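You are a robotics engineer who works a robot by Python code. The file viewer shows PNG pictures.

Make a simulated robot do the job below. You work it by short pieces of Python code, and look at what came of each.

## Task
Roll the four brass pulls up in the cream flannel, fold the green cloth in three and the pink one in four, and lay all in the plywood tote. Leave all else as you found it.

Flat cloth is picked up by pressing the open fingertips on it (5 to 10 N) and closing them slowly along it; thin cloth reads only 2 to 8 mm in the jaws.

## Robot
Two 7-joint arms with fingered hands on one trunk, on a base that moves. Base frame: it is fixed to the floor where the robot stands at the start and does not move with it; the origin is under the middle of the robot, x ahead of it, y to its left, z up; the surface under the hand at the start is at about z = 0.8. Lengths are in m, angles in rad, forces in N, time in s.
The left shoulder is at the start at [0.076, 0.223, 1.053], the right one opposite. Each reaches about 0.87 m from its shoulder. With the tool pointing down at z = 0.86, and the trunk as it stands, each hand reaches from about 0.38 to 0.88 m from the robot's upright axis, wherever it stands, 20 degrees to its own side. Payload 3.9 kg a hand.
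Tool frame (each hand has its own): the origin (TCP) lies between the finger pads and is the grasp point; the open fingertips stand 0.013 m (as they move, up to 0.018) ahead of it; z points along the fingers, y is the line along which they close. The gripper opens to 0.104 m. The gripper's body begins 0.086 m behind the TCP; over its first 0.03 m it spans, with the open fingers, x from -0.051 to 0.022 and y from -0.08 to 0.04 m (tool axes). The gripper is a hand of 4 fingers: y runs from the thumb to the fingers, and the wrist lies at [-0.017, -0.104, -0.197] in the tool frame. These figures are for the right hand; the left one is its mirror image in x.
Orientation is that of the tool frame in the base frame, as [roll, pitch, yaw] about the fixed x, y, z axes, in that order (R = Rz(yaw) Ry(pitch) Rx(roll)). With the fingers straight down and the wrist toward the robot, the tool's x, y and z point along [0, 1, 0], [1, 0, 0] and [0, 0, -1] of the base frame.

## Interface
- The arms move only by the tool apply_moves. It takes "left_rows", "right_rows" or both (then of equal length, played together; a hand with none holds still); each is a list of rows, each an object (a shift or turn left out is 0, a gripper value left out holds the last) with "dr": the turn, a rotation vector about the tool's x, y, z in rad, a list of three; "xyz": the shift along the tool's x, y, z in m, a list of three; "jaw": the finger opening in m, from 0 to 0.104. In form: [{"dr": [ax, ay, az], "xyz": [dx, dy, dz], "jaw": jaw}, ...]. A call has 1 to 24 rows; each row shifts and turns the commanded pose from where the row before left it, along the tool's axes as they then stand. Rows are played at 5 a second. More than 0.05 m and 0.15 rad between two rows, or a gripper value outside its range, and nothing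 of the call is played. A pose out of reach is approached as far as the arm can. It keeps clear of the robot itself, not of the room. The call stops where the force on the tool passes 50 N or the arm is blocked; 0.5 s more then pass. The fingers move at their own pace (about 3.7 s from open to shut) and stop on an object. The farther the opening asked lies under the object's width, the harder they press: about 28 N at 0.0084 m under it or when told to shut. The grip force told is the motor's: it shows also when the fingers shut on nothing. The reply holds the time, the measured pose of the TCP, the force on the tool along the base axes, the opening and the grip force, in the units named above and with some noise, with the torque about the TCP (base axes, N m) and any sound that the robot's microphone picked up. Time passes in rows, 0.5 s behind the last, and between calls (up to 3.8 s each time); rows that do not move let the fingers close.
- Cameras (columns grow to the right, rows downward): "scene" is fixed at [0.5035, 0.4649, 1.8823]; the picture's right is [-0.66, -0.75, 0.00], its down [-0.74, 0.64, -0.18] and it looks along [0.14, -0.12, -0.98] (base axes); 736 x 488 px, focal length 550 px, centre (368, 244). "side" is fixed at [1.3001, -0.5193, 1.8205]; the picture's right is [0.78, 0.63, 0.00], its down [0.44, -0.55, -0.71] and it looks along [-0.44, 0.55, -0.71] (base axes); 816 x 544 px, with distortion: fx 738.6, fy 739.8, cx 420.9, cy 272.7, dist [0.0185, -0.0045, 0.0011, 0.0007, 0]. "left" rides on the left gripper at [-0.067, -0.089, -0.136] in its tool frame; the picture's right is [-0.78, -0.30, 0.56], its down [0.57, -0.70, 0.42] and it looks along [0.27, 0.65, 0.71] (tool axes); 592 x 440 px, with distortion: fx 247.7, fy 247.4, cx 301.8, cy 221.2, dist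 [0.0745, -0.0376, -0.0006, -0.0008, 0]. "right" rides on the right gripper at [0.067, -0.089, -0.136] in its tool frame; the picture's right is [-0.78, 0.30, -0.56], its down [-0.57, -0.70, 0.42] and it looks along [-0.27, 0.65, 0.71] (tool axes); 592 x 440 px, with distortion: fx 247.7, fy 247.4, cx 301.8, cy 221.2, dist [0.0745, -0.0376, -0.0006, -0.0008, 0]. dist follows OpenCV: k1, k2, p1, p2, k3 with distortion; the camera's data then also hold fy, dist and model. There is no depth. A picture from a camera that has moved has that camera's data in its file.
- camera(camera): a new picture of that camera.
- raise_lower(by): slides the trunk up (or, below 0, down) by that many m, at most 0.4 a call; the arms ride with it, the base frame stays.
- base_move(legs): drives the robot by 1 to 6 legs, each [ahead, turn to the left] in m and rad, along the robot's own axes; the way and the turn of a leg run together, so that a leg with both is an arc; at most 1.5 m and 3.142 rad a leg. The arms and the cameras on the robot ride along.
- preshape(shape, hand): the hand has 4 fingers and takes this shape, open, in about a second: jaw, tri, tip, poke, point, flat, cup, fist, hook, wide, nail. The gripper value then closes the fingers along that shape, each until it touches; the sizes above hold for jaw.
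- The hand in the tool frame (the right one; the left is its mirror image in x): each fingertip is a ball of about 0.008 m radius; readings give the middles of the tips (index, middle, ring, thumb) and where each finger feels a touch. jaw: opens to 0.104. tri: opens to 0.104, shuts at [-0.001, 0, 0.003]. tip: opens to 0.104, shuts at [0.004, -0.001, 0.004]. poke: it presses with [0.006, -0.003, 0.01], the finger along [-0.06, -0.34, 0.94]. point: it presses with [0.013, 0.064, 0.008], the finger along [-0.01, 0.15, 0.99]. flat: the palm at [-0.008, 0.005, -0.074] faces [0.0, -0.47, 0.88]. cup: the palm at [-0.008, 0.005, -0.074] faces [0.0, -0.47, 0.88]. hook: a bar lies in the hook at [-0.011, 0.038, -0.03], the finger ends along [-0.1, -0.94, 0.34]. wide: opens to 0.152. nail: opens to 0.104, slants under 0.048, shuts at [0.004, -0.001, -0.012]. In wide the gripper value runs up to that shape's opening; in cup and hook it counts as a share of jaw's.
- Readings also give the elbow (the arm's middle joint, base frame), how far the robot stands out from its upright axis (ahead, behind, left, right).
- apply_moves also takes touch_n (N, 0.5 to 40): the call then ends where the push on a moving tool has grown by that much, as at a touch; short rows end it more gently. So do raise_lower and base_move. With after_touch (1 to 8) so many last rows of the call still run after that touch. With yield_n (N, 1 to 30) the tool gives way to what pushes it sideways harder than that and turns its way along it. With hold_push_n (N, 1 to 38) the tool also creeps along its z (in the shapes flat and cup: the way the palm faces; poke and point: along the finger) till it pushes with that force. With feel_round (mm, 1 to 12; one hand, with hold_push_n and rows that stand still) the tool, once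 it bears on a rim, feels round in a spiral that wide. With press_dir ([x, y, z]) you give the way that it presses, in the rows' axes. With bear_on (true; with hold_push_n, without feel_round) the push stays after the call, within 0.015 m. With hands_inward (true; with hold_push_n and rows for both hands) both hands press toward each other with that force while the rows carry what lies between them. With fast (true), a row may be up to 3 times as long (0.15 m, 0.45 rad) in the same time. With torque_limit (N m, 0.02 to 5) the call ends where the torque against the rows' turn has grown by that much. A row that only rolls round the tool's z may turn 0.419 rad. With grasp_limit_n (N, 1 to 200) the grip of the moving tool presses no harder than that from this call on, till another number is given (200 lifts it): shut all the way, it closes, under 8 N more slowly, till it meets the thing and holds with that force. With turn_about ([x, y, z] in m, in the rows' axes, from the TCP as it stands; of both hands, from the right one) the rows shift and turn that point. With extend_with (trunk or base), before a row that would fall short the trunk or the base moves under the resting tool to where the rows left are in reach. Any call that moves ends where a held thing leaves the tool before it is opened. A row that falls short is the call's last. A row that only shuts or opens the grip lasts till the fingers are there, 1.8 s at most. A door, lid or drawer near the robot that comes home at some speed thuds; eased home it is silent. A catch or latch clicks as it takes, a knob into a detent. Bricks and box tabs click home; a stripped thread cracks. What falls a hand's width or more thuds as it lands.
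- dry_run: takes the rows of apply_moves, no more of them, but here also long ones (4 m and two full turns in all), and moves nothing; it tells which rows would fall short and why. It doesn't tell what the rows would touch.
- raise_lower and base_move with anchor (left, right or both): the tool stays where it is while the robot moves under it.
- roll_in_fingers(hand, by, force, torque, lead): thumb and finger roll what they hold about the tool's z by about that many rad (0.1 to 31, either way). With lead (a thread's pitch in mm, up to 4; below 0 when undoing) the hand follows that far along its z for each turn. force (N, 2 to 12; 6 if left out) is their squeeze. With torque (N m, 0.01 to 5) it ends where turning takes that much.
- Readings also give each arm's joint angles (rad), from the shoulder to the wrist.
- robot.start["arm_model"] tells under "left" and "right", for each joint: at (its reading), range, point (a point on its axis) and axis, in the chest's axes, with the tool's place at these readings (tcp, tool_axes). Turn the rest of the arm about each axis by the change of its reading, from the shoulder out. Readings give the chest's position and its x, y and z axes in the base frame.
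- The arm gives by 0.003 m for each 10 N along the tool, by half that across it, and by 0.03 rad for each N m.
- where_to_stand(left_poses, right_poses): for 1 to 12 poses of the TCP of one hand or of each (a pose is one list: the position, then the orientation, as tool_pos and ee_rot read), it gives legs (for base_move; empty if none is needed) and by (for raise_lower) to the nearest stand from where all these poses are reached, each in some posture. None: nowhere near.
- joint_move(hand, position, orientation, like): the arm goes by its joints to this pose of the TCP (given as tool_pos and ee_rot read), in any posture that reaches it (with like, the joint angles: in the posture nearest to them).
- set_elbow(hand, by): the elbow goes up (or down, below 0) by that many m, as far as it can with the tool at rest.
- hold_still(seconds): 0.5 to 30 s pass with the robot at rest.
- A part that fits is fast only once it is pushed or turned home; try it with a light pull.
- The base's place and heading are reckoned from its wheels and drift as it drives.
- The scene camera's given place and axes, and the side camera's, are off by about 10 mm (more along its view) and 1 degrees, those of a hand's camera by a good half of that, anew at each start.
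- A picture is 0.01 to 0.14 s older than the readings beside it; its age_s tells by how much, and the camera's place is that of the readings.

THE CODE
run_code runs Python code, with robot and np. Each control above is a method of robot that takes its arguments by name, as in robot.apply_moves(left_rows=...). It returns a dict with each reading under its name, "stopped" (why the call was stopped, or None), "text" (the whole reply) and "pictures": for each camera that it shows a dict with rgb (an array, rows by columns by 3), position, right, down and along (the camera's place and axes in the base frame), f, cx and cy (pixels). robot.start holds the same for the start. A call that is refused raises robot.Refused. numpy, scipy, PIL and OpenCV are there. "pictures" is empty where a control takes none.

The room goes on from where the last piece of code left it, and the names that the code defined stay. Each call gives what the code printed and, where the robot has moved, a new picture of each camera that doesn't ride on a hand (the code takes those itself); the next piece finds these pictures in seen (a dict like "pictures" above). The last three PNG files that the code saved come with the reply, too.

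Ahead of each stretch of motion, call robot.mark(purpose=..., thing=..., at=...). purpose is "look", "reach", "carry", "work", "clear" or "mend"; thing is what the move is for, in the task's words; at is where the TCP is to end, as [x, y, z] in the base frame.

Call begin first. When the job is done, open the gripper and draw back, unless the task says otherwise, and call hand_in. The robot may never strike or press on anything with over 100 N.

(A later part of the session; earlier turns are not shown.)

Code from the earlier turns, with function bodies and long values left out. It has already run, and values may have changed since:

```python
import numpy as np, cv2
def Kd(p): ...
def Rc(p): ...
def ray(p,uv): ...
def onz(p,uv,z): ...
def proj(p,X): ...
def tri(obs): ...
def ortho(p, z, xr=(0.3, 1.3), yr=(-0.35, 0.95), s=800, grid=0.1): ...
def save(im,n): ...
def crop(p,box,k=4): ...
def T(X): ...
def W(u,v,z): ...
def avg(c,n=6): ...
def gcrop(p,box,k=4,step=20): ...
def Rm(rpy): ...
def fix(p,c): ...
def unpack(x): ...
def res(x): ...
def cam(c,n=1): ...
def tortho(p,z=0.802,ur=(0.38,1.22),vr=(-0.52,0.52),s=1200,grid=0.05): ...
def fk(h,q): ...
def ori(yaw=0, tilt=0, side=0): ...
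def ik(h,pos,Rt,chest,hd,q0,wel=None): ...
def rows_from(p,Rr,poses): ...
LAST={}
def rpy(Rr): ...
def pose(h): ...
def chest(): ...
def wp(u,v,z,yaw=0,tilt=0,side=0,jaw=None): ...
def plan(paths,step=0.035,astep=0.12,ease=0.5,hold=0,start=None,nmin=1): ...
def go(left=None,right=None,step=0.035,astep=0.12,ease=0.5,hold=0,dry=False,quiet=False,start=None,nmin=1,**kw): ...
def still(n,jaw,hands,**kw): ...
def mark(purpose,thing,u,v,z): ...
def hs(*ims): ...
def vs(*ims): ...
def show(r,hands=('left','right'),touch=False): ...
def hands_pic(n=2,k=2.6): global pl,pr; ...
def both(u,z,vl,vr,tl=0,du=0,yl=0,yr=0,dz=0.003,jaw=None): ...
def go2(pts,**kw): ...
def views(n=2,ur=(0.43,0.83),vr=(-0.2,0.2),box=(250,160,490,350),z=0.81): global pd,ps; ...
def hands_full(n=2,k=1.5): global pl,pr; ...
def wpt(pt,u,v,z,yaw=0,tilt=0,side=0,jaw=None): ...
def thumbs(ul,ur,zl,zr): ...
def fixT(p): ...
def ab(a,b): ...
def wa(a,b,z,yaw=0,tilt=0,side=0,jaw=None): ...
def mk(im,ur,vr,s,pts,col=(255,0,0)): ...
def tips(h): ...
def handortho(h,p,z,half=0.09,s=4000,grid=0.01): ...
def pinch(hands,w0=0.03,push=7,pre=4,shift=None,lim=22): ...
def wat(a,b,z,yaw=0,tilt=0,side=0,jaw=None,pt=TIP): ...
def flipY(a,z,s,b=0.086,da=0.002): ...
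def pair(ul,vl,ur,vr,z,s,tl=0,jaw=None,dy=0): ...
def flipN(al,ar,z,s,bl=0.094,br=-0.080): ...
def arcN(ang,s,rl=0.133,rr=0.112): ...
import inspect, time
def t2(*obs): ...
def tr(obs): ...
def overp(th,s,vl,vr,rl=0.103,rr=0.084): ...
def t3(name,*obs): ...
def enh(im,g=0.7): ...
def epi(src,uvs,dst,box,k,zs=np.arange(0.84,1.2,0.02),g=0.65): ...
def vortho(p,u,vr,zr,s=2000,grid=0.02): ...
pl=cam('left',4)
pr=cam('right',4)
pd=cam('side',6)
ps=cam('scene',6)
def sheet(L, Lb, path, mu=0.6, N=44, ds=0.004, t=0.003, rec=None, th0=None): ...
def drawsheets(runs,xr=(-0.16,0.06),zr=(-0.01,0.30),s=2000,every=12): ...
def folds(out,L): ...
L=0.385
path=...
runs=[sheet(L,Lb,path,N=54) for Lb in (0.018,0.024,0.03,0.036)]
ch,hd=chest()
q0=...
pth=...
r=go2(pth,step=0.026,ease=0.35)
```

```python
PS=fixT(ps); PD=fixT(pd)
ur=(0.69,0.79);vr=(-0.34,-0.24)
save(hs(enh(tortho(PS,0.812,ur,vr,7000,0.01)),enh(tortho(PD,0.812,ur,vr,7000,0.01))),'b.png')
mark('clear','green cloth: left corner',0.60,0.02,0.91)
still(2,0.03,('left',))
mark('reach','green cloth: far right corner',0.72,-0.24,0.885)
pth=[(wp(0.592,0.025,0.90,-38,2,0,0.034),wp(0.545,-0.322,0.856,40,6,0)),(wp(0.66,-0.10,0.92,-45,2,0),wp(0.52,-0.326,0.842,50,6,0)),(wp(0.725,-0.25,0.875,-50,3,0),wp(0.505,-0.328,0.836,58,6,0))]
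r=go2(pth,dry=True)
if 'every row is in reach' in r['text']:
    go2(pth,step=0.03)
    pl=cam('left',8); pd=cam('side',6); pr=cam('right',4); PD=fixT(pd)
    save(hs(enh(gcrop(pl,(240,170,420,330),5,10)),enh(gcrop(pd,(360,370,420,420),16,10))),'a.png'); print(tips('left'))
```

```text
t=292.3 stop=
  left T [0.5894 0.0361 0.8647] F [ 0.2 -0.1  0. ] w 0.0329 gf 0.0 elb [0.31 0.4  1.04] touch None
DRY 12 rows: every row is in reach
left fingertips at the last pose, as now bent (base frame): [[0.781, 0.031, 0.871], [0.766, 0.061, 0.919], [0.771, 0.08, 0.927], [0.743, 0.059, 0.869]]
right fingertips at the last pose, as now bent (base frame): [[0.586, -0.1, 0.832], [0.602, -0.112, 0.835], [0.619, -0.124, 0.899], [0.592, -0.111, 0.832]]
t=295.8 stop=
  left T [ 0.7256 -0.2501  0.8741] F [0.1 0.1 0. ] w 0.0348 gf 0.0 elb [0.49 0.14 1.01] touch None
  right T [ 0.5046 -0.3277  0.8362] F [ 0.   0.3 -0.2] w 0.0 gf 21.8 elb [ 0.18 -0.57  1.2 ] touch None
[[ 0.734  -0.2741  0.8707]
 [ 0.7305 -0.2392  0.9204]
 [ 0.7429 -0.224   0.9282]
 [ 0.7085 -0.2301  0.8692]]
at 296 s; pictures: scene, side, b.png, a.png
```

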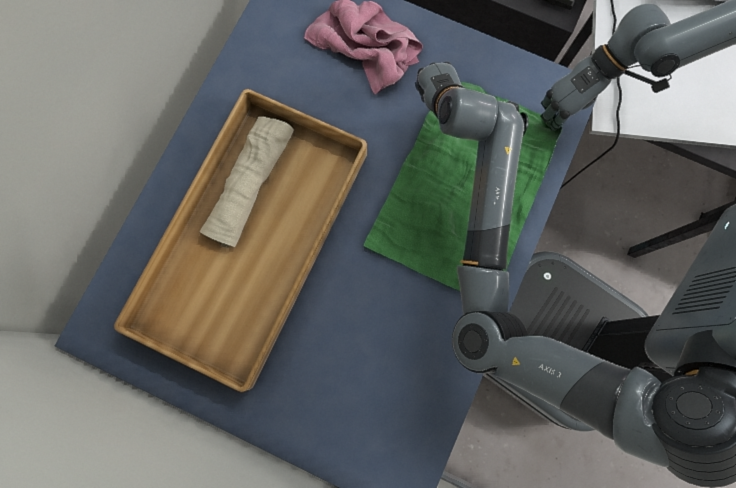

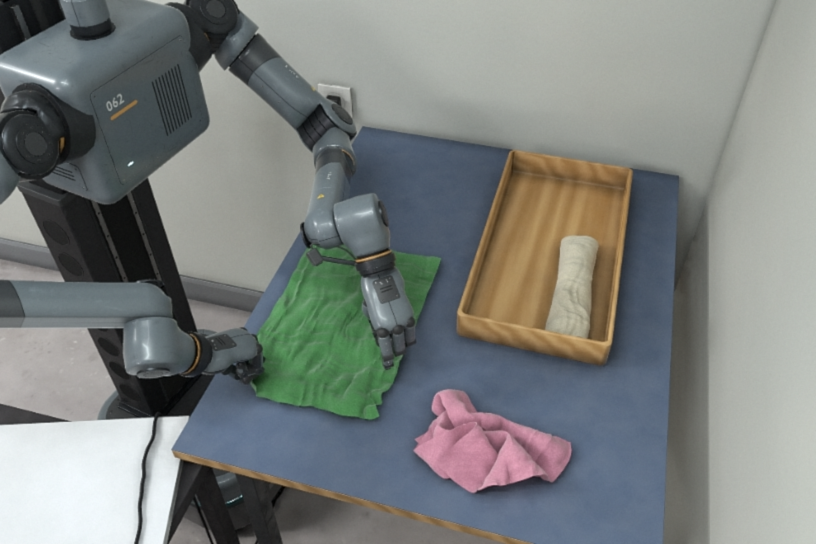

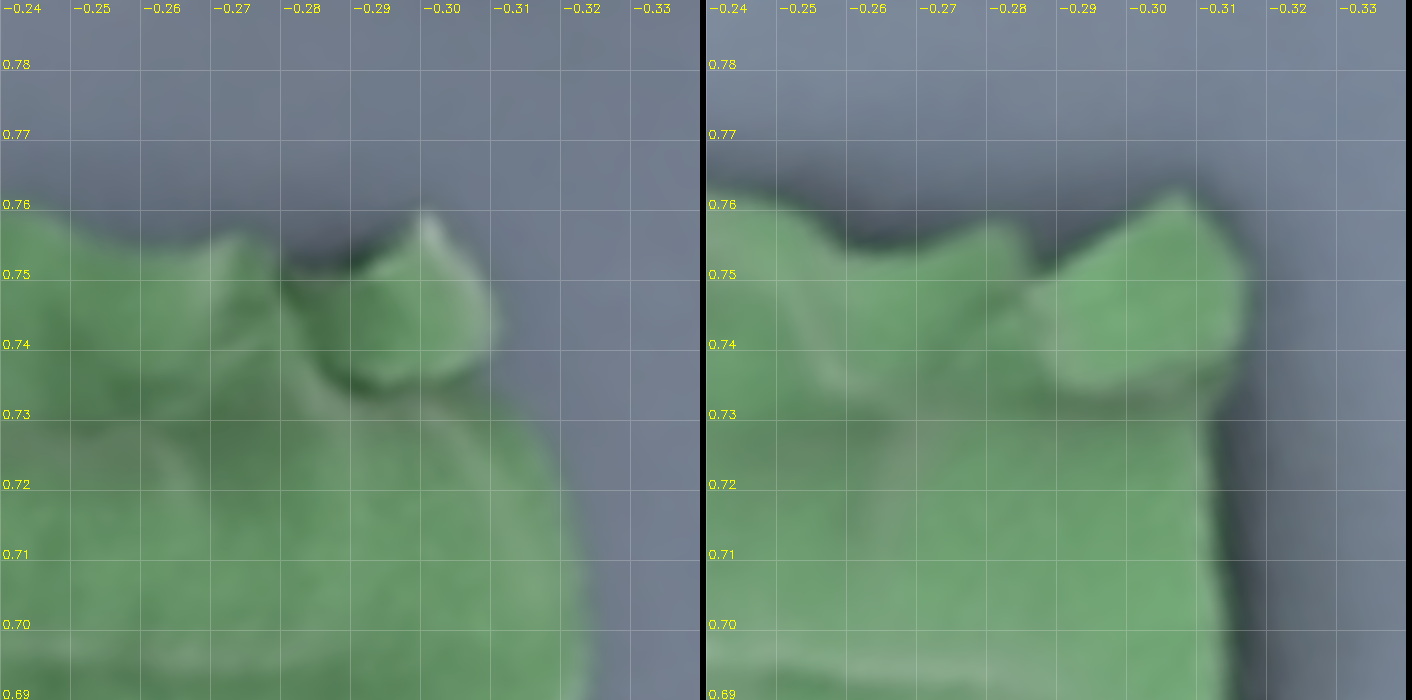

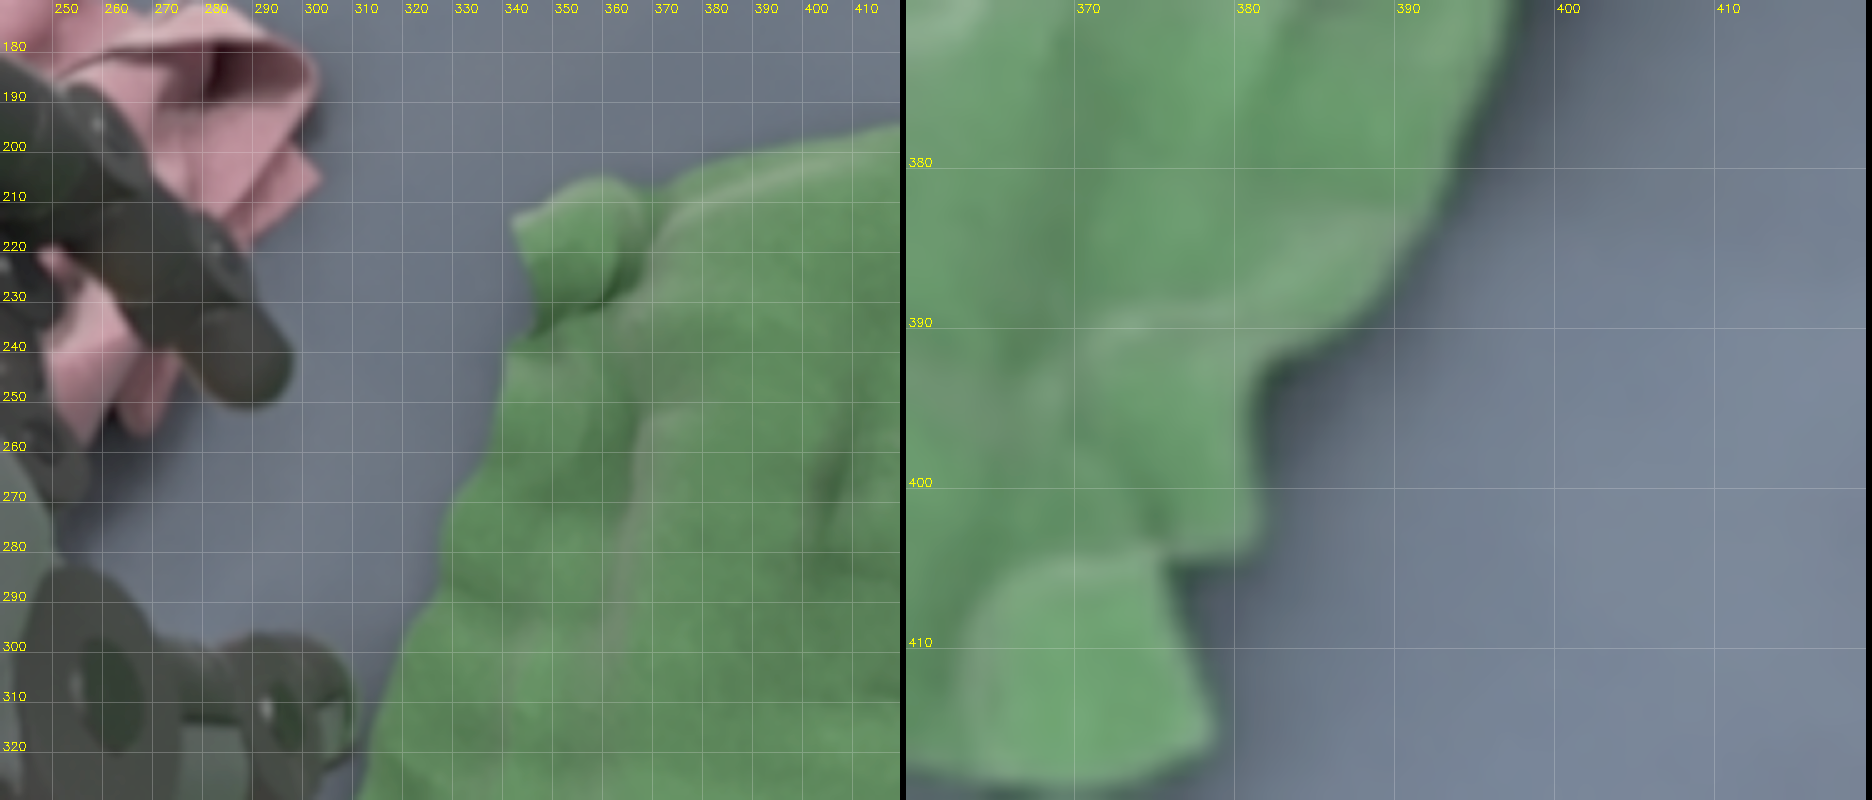

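```python
t3('tip',(pl,(342,213)),(PD,(378.7,416)))
t3('notch',(pl,(340.5,239)),(PD,(381.5,403)))
t3('crest?',(pl,(358,205)),(PD,(369,418.5)))
ur=(0.68,0.77);vr=(-0.35,-0.26)
save(hs(enh(tortho(pl,0.805,ur,vr,8000,0.01)),enh(tortho(PD,0.805,ur,vr,8000,0.01))),'a.png')
ps=cam('scene',4); save(hs(tortho(fixT(ps),0.803,(0.44,0.80),(-0.38,0.12),1700,0.02),tortho(PD,0.803,(0.44,0.80),(-0.38,0.12),1700,0.02)),'b.png')
```

```text
tip [ 0.7421 -0.332   0.8112] [0.0017 0.0017]
notch [ 0.7378 -0.3047  0.8082] [0.0017 0.0017]
crest? [ 0.7277 -0.3408  0.8104] [0.0023 0.0023]
at 296 s; pictures: a.png, b.png
```

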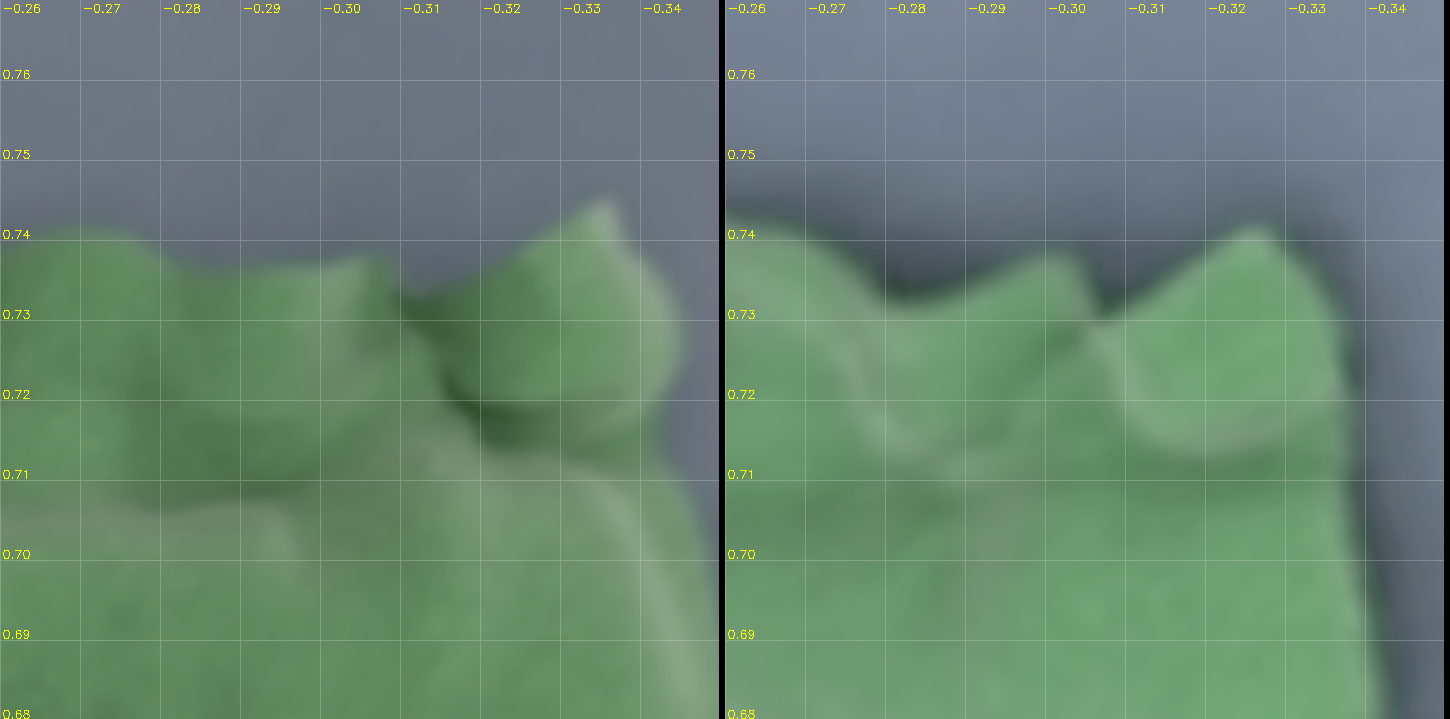

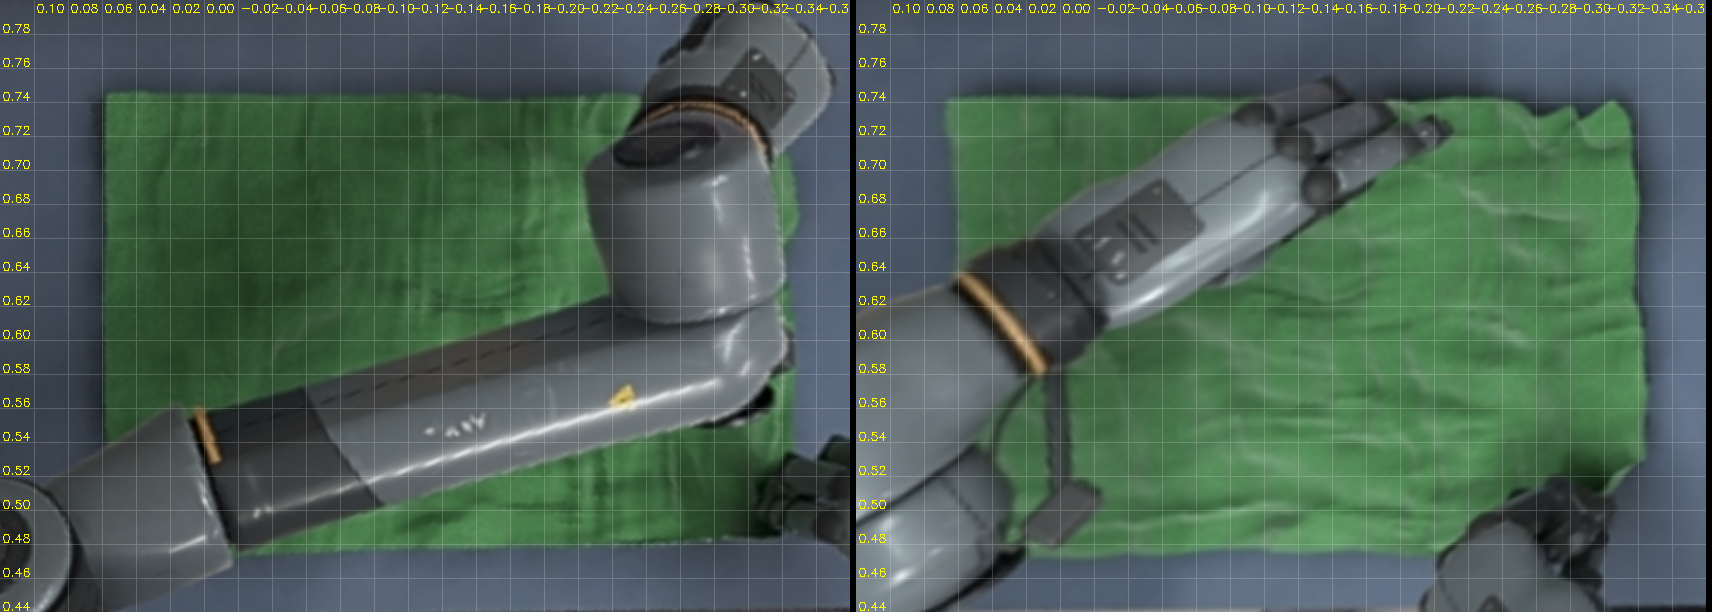

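```python
mark('reach','green cloth: far right corner',0.730,-0.321,0.814)
pth=[wp(0.729,-0.313,0.85,-40,1.5,0,0.040),wp(0.730,-0.321,0.8155,-38,1,0,0.040)]
r=go(left=pth,dry=True)
if 'every row is in reach' in r['text']:
    go(left=pth,step=[0.025,0.011]); print(tips('left'))
    pl=cam('left',3); a=enh(crop(pl,(230,190,390,350),4.5))
    pinch(['left'],w0=0.040,push=4,pre=3,lim=12)
    pl=cam('left',3); save(hs(a,enh(crop(pl,(230,190,390,350),4.5))),'a.png'); print(tips('left'))
```

```text
DRY 4 rows: every row is in reach
left fingertips at the last pose, as now bent (base frame): [[0.817, -0.03, 0.812], [0.796, -0.003, 0.861], [0.797, 0.016, 0.869], [0.772, -0.008, 0.812]]
t=297.7 stop=
  left T [ 0.7293 -0.3215  0.8156] F [ 0.5  0.1 -0.1] w 0.0396 gf 0.1 elb [0.48 0.06 1.02] touch None
[[ 0.7452 -0.3455  0.812 ]
 [ 0.7334 -0.3105  0.8619]
 [ 0.7426 -0.2932  0.8697]
 [ 0.7068 -0.3048  0.8125]]
t=304.2 stop=
  left T [ 0.7283 -0.3223  0.8104] F [ 0.2 -0.2  3.5] w 0.0 gf 11.5 elb [0.48 0.06 1.02] touch ---x
[[ 0.727  -0.3295  0.8055]
 [ 0.7325 -0.3109  0.8633]
 [ 0.7398 -0.2932  0.871 ]
 [ 0.7245 -0.3174  0.8071]]
at 304 s; pictures: scene, side, a.png
```

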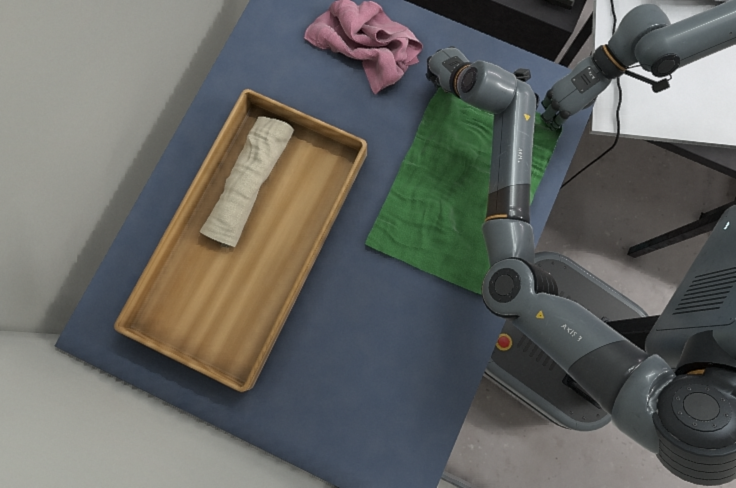

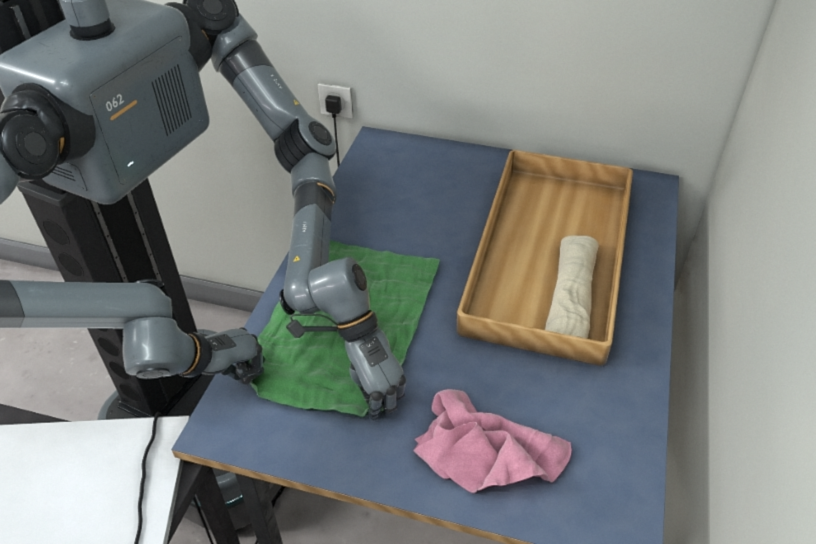

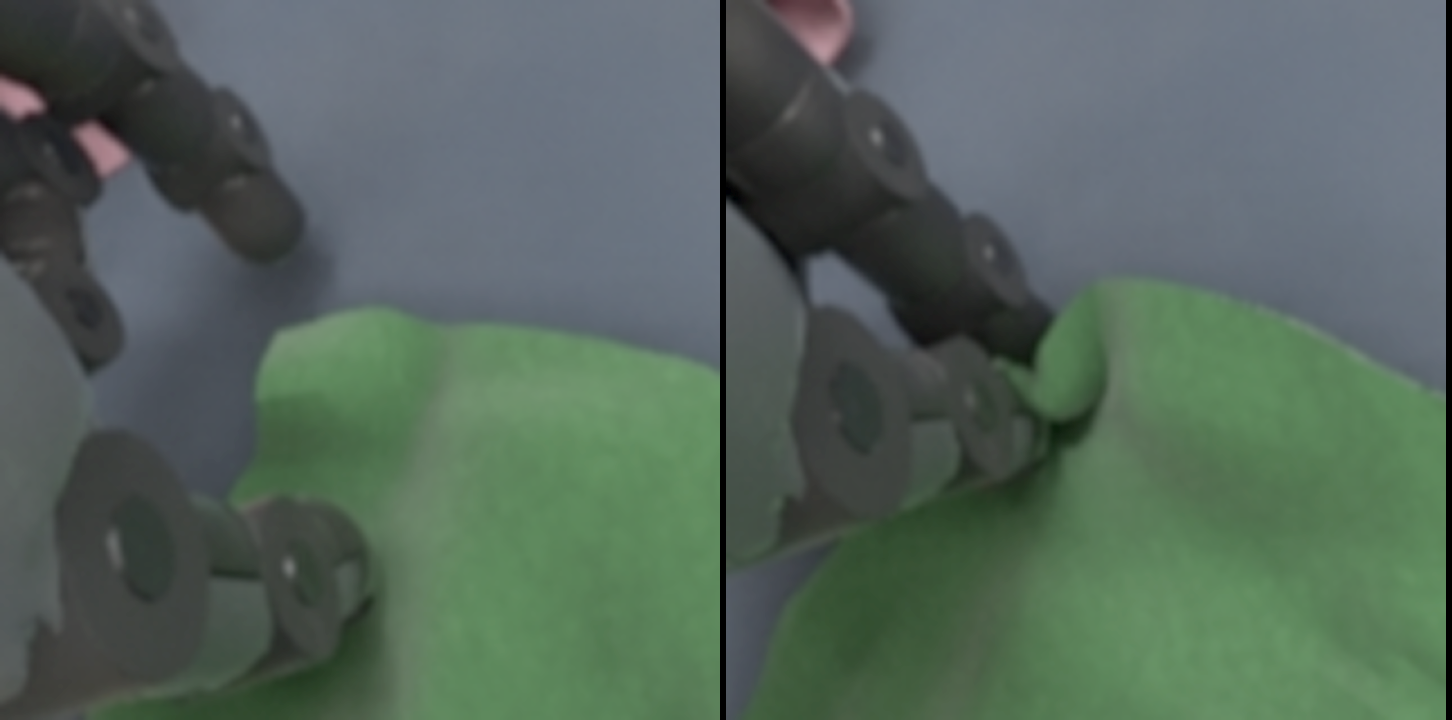

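```python
src=inspect.getsource(sheet).replace("def sheet(L,Lb,path,","def sheetw(L,Lb,path,wl=-1,wr=1,").replace("u=x-x0;","q=np.minimum(x-wl,0)*(z0<0.05)*(x0>wl-0.004)+np.maximum(x-wr,0)*(z0<0.03)*(x0<wr+0.004); e+=kc/2*q@q; gx+=kc*q; u=x-x0;")
exec(src)
L=0.393
def zpath(a=0.112,zf=0.255,b=0.012,z2=0.128,xe=-0.116):
    return [(0,L+0.003),(-0.028,L-0.02),(-a,L-a+0.010),(-a+0.012,zf),(-0.02,z2+0.045),(b,z2),(b-0.018,z2-0.032),(-0.06,0.052),(xe,0.026)]
runs=[]
for kw in [dict(),dict(a=0.105,zf=0.268,b=0.016,z2=0.125)]:
    for Lb in (0.014,0.02,0.027):
        o=sheetw(L,Lb,zpath(**kw),wl=-0.134,wr=0.012,N=60); runs.append(o); print(kw,Lb,folds(o,L))
save(drawsheets(runs,xr=(-0.15,0.03),zr=(-0.01,0.3),s=1500,every=8),'a.png')
```

```text
{} 0.014 edge 0.005 hand -0.116 fold s=0.33 x=-0.124 fold s=0.67 x=0.000 zmax 0.026
{} 0.02 edge 0.006 hand -0.116 fold s=0.33 x=-0.122 fold s=0.68 x=-0.002 zmax 0.026
{} 0.027 edge 0.007 hand -0.116 fold s=0.38 x=-0.135 fold s=0.72 x=-0.018 zmax 0.026
{'a': 0.105, 'zf': 0.268, 'b': 0.016, 'z2': 0.125} 0.014 edge 0.005 hand -0.116 fold s=0.32 x=-0.119 fold s=0.67 x=0.005 zmax 0.026
{'a': 0.105, 'zf': 0.268, 'b': 0.016, 'z2': 0.125} 0.02 edge 0.006 hand -0.116 fold s=0.33 x=-0.121 fold s=0.67 x=-0.001 zmax 0.026
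{'a': 0.105, 'zf': 0.268, 'b': 0.016, 'z2': 0.125} 0.027 edge 0.007 hand -0.116 fold s=0.38 x=-0.135 fold s=0.72 x=-0.018 zmax 0.027
at 304 s; pictures: a.png
```

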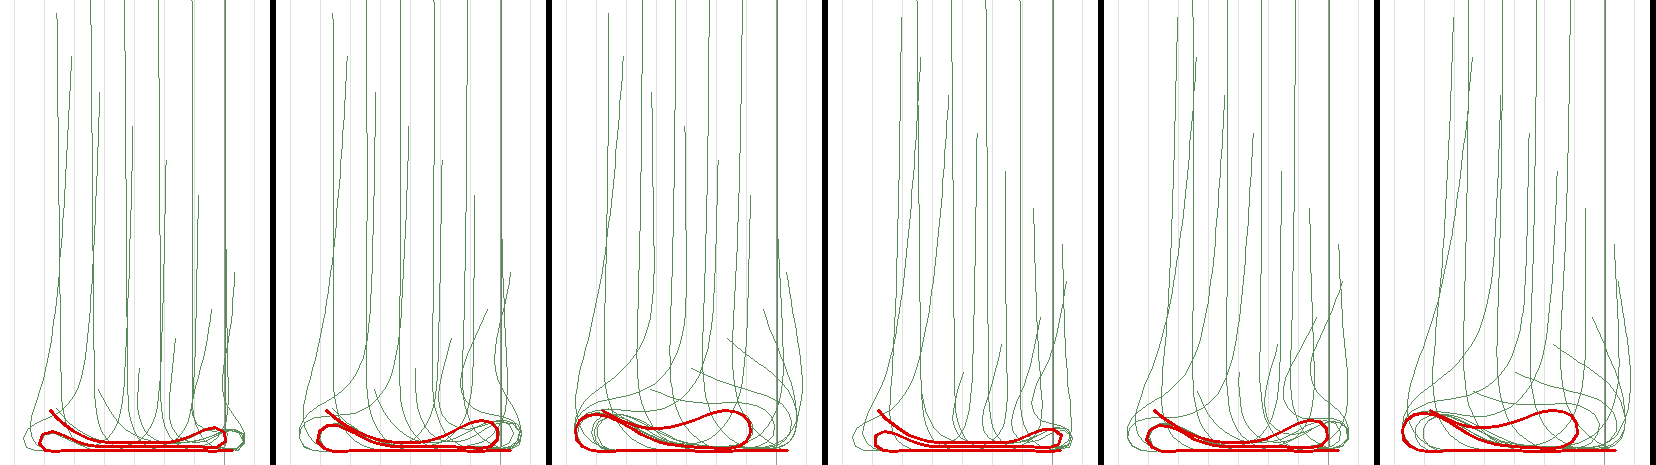

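```python
def pair(cu,cv,z,psi,hsep,yl,yr,tl,tr_=None,dzr=0.004):
    d=np.array([np.cos(np.radians(psi)),np.sin(np.radians(psi))])*hsep
    return (wp(cu+d[0],cv+d[1],z,yl,tl,0),wp(cu-d[0],cv-d[1],z+dzr,yr,tl if tr_ is None else tr_,0))
w1=pair(0.62,-0.312,0.875,3,0.112,-38,60,2,6)
rest=[pair(0.665,-0.225,1.02,22,0.113,-32,62,10),pair(0.715,-0.115,1.19,55,0.114,-20,50,22),pair(0.79,-0.005,1.285,85,0.115,-10,35,30),pair(0.93,0.03,1.28,90,0.116,-5,25,30)]
r=go2([w1]+rest,dry=True)
mark('work','green cloth: lift by the short side',0.732,-0.306,0.875)
go2([w1],step=0.016)
pl=cam('left',2); save(enh(crop(pl,(200,130,500,400),3)),'a.png')
```

```text
DRY 28 rows: every row is in reach
left fingertips at the last pose, as now bent (base frame): [[0.81, 0.491, 1.274], [0.771, 0.497, 1.321], [0.758, 0.513, 1.326], [0.798, 0.495, 1.271]]
right fingertips at the last pose, as now bent (base frame): [[0.893, 0.291, 1.28], [0.9, 0.272, 1.279], [0.891, 0.234, 1.335], [0.893, 0.278, 1.277]]
t=305.9 stop=
  left T [ 0.7329 -0.3052  0.8728] F [ 0.2  0.  -0.1] w 0.0 gf 12.0 elb [0.49 0.08 1.03] touch None
  right T [ 0.5079 -0.318   0.8788] F [-0.4  0.1 -0.5] w 0.0 gf 21.5 elb [ 0.18 -0.57  1.22] touch None
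at 306 s; pictures: scene, side, a.png
```

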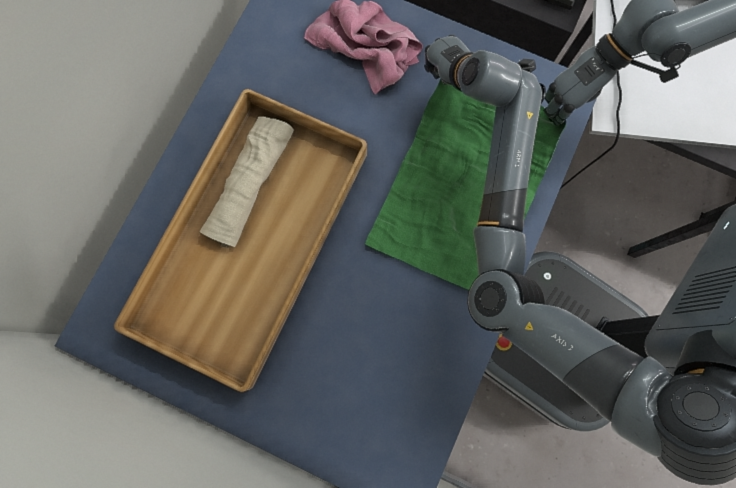

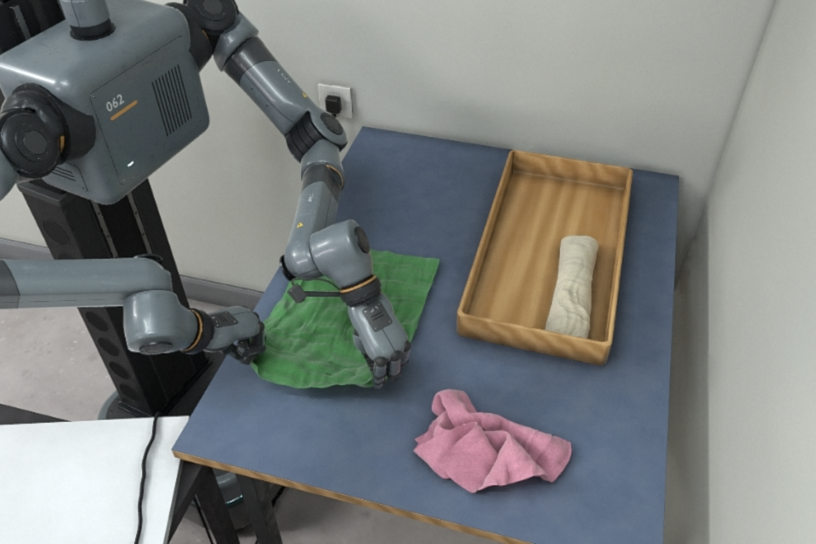

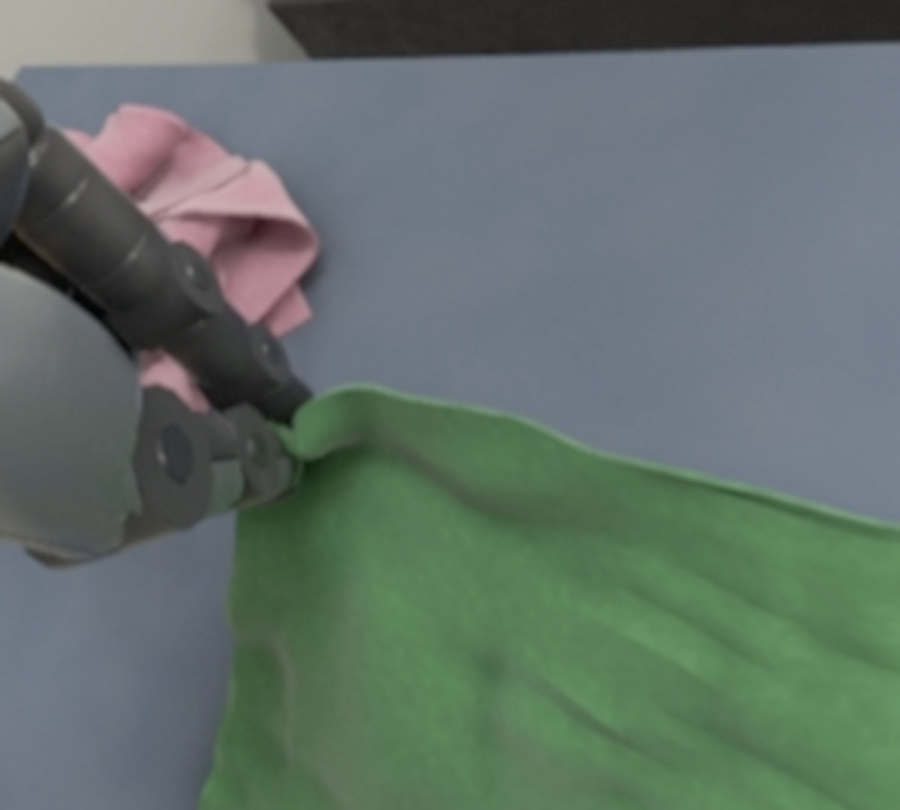

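```python
rest=[pair(0.665,-0.225,1.02,22,0.115,-32,62,10),pair(0.715,-0.115,1.19,55,0.117,-20,50,22),pair(0.79,-0.005,1.285,85,0.118,-10,35,30),pair(0.925,0.031,1.275,90,0.119,-5,25,30)]
mark('carry','green cloth',0.925,0.15,1.275)
go2(rest,step=[0.028,0.028,0.024,0.018],ease=0.6)
```

```text
t=315.0 stop=
  left T [0.9241 0.151  1.2741] F [-1.6  1.3 -1. ] w 0.0 gf 12.4 elb [0.52 0.29 1.14] touch None
  right T [ 0.9236 -0.0869  1.2806] F [-0.6  1.3 -0.2] w 0.0 gf 22.2 elb [ 0.47 -0.34  1.27] touch None
at 315 s; pictures: scene, side
```

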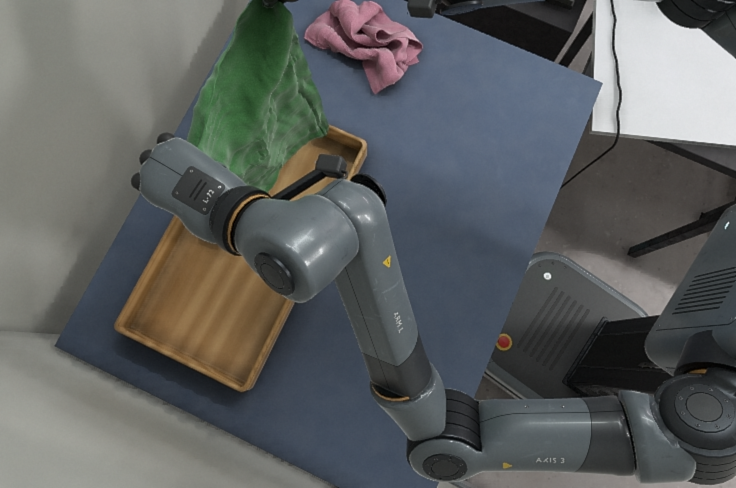

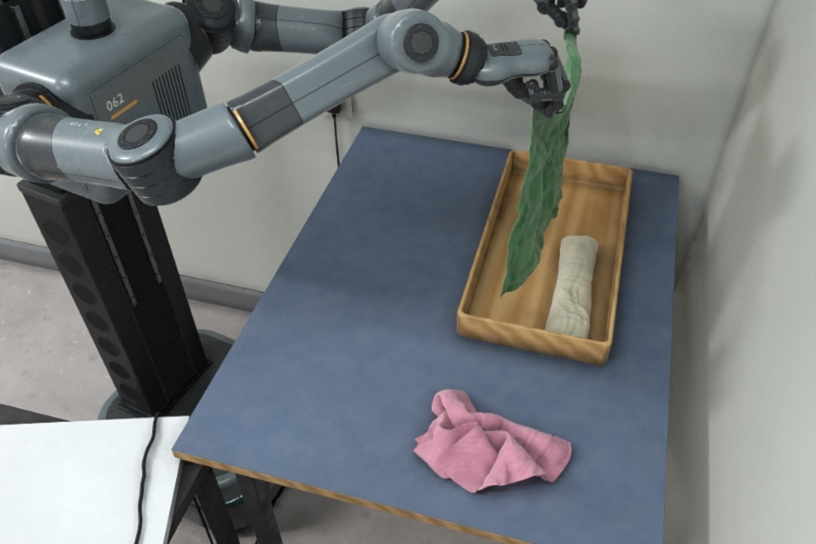

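```python
pl=cam('left',3); pr=cam('right',3); pd=cam('side',6); ps=cam('scene',6); PS=fixT(ps); PD=fixT(pd)
save(hs(gcrop(pd,(470,0,640,350),2.8),gcrop(ps,(170,0,380,280),3.5)),'a.png')
vr=(-0.14,0.20); zr=(0.84,1.31)
save(hs(vortho(pl,0.925,vr,zr,1800),vortho(pr,0.925,vr,zr,1800)),'b.png')
```

```text
at 317 s; pictures: a.png, b.png
```

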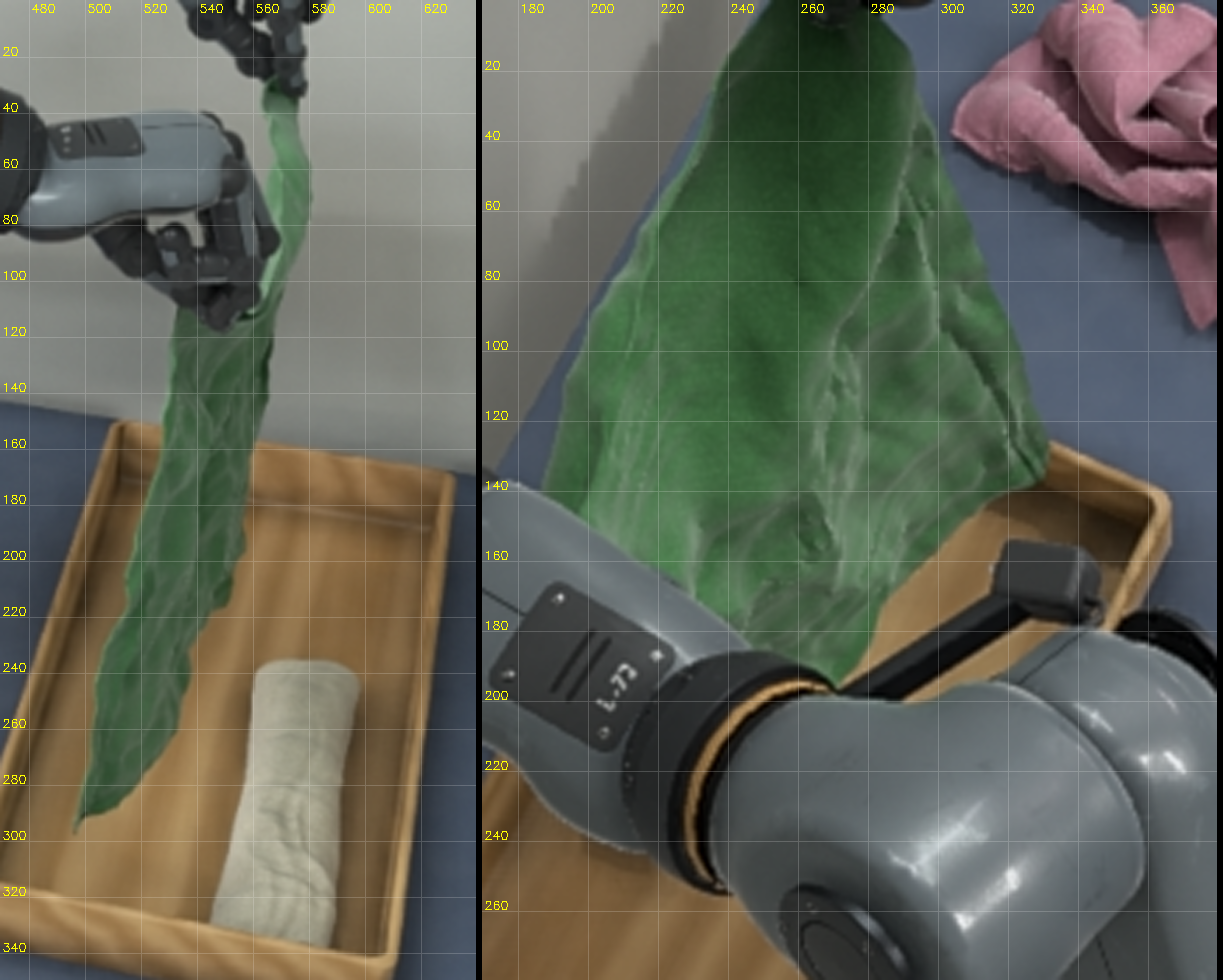

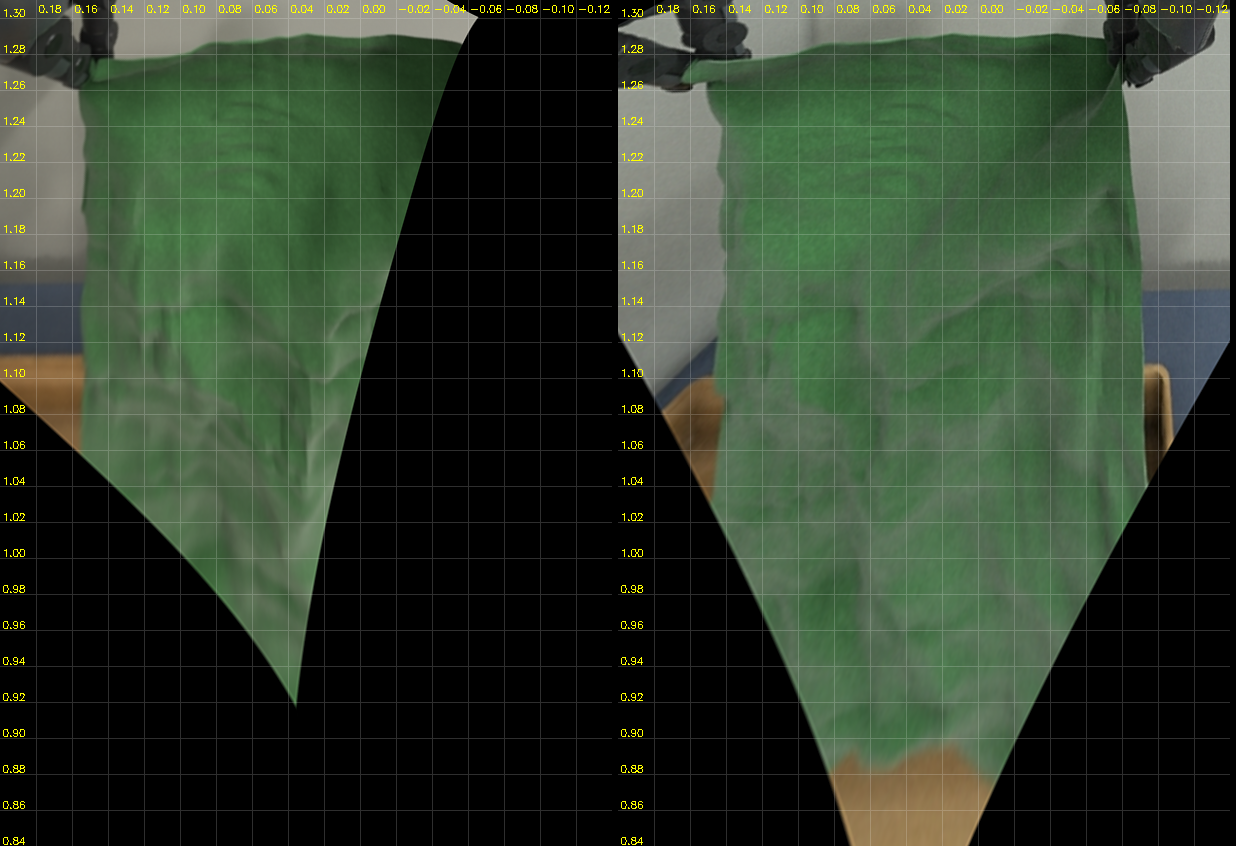

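```python
t3('RB',(PD,(496,297)),(PS,(331,136)))
for uv in [(496,297),(502,290),(517,282),(533,261),(537,231),(551,216),(556,196)]: print(uv,T(onz(PD,uv,0.885)))
for uv in [(331,136),(312,146),(300,156),(283,176),(275,195)]: print(uv,T(onz(PS,uv,0.885)))
save(hs(enh(gcrop(pr,(0,300,220,440),4.5),0.6),enh(gcrop(pd,(480,190,580,310),5.25,10))),'a.png')
```

```text
RB [ 0.8812 -0.0901  0.8887] [0.0002 0.0002]
(496, 297) [ 0.8809 -0.0865  0.885 ]
(502, 290) [ 0.8875 -0.0669  0.885 ]
(517, 282) [ 0.9092 -0.04    0.885 ]
(533, 261) [0.9273 0.0215 0.885 ]
(537, 231) [0.9203 0.1057 0.885 ]
(551, 216) [0.9391 0.1572 0.885 ]
(556, 196) [0.939  0.2218 0.885 ]
(331, 136) [ 0.8818 -0.0914  0.885 ]
(312, 146) [ 0.9052 -0.0583  0.885 ]
(300, 156) [ 0.9166 -0.0311  0.885 ]
(283, 176) [0.9274 0.0172 0.885 ]
(275, 195) [0.924  0.0559 0.885 ]
at 317 s; pictures: a.png
```

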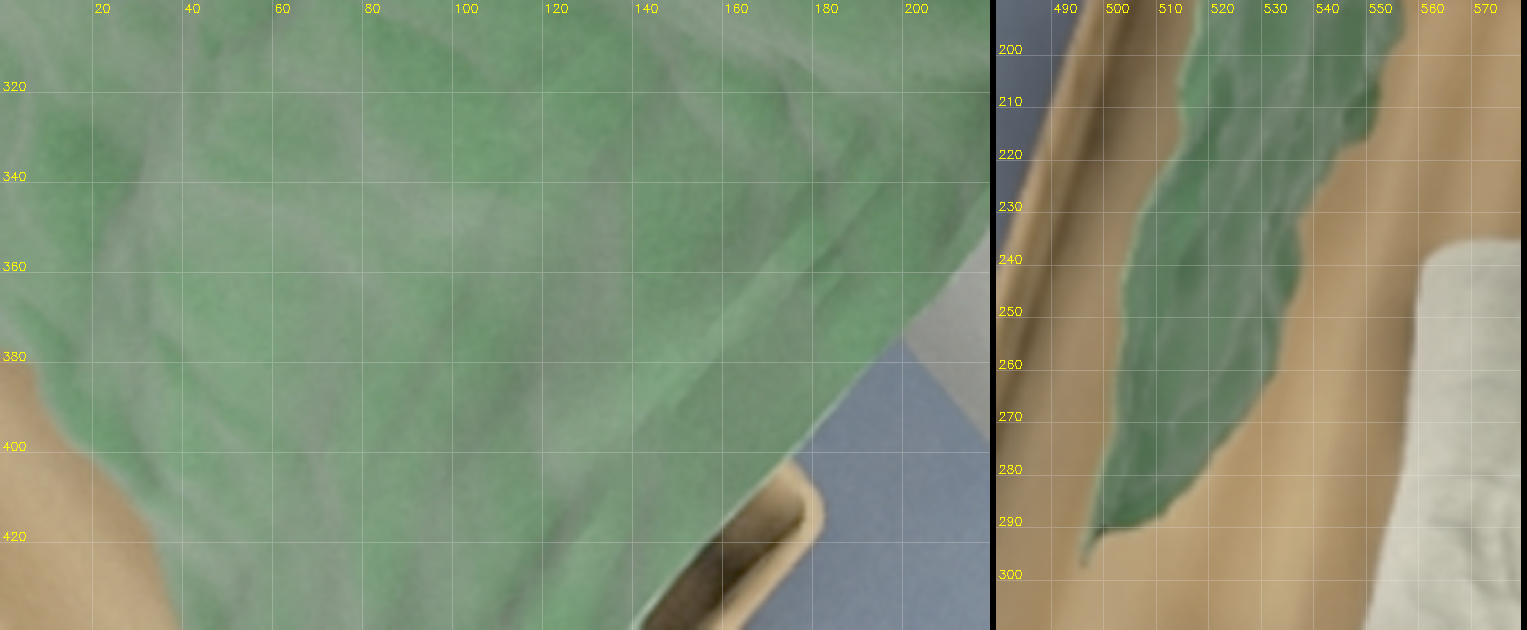

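```python
a=(wp(0.942,0.151,1.222,-5,30,0),wp(0.982,-0.085,1.226,32,42,-6))
r=go2([a],dry=True)
if 'every row is in reach' in r['text']:
    mark('work','green cloth: fold in three',0.942,0.151,1.222)
    go2([a],step=0.012,ease=0.8)
```

```text
DRY 3 rows: every row is in reach
left fingertips at the last pose, as now bent (base frame): [[0.818, 0.498, 1.22], [0.779, 0.504, 1.27], [0.767, 0.52, 1.275], [0.807, 0.505, 1.217]]
right fingertips at the last pose, as now bent (base frame): [[0.939, 0.311, 1.226], [0.946, 0.292, 1.224], [0.929, 0.247, 1.272], [0.938, 0.299, 1.221]]
t=319.1 stop=
  left T [0.9424 0.1513 1.2216] F [-1.4  1.  -0.8] w 0.0 gf 11.9 elb [0.51 0.29 1.11] touch None
  right T [ 0.9818 -0.0845  1.2254] F [ 0.3  2.1 -0.2] w 0.0 gf 21.8 elb [ 0.48 -0.31  1.23] touch None
at 319 s; pictures: scene, side
```

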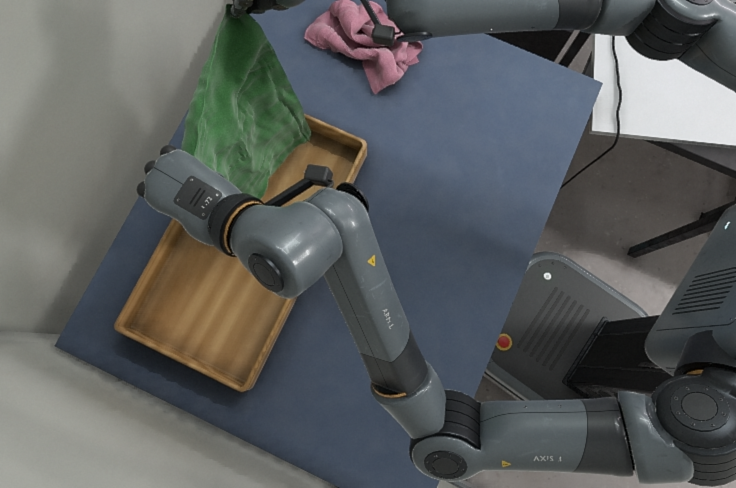

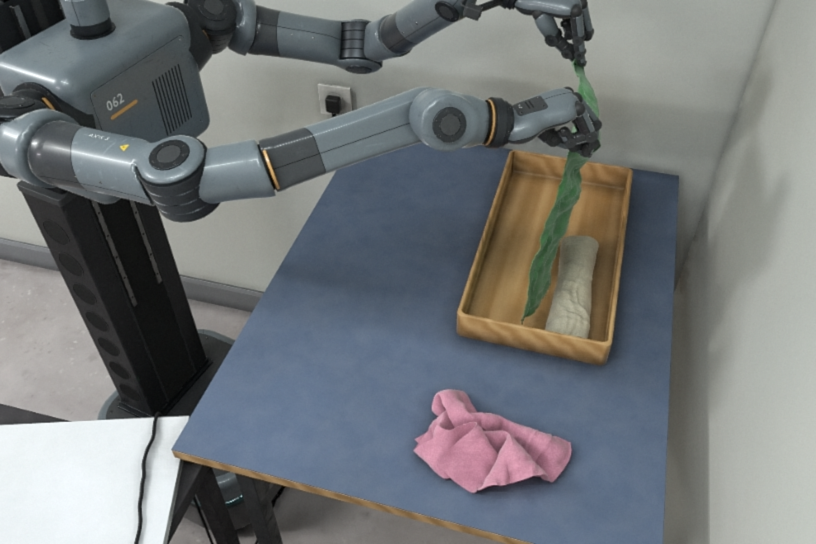

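```python
pd=cam('side',6); ps=cam('scene',6); PS=fixT(ps); PD=fixT(pd)
save(hs(tortho(PS,0.833,(0.80,1.06),(-0.14,0.2),2400,0.02),tortho(PD,0.833,(0.80,1.06),(-0.14,0.2),2400,0.02)),'a.png'); save(crop(pd,(470,40,660,350),3),'b.png')
```

```text
at 320 s; pictures: a.png, b.png
```

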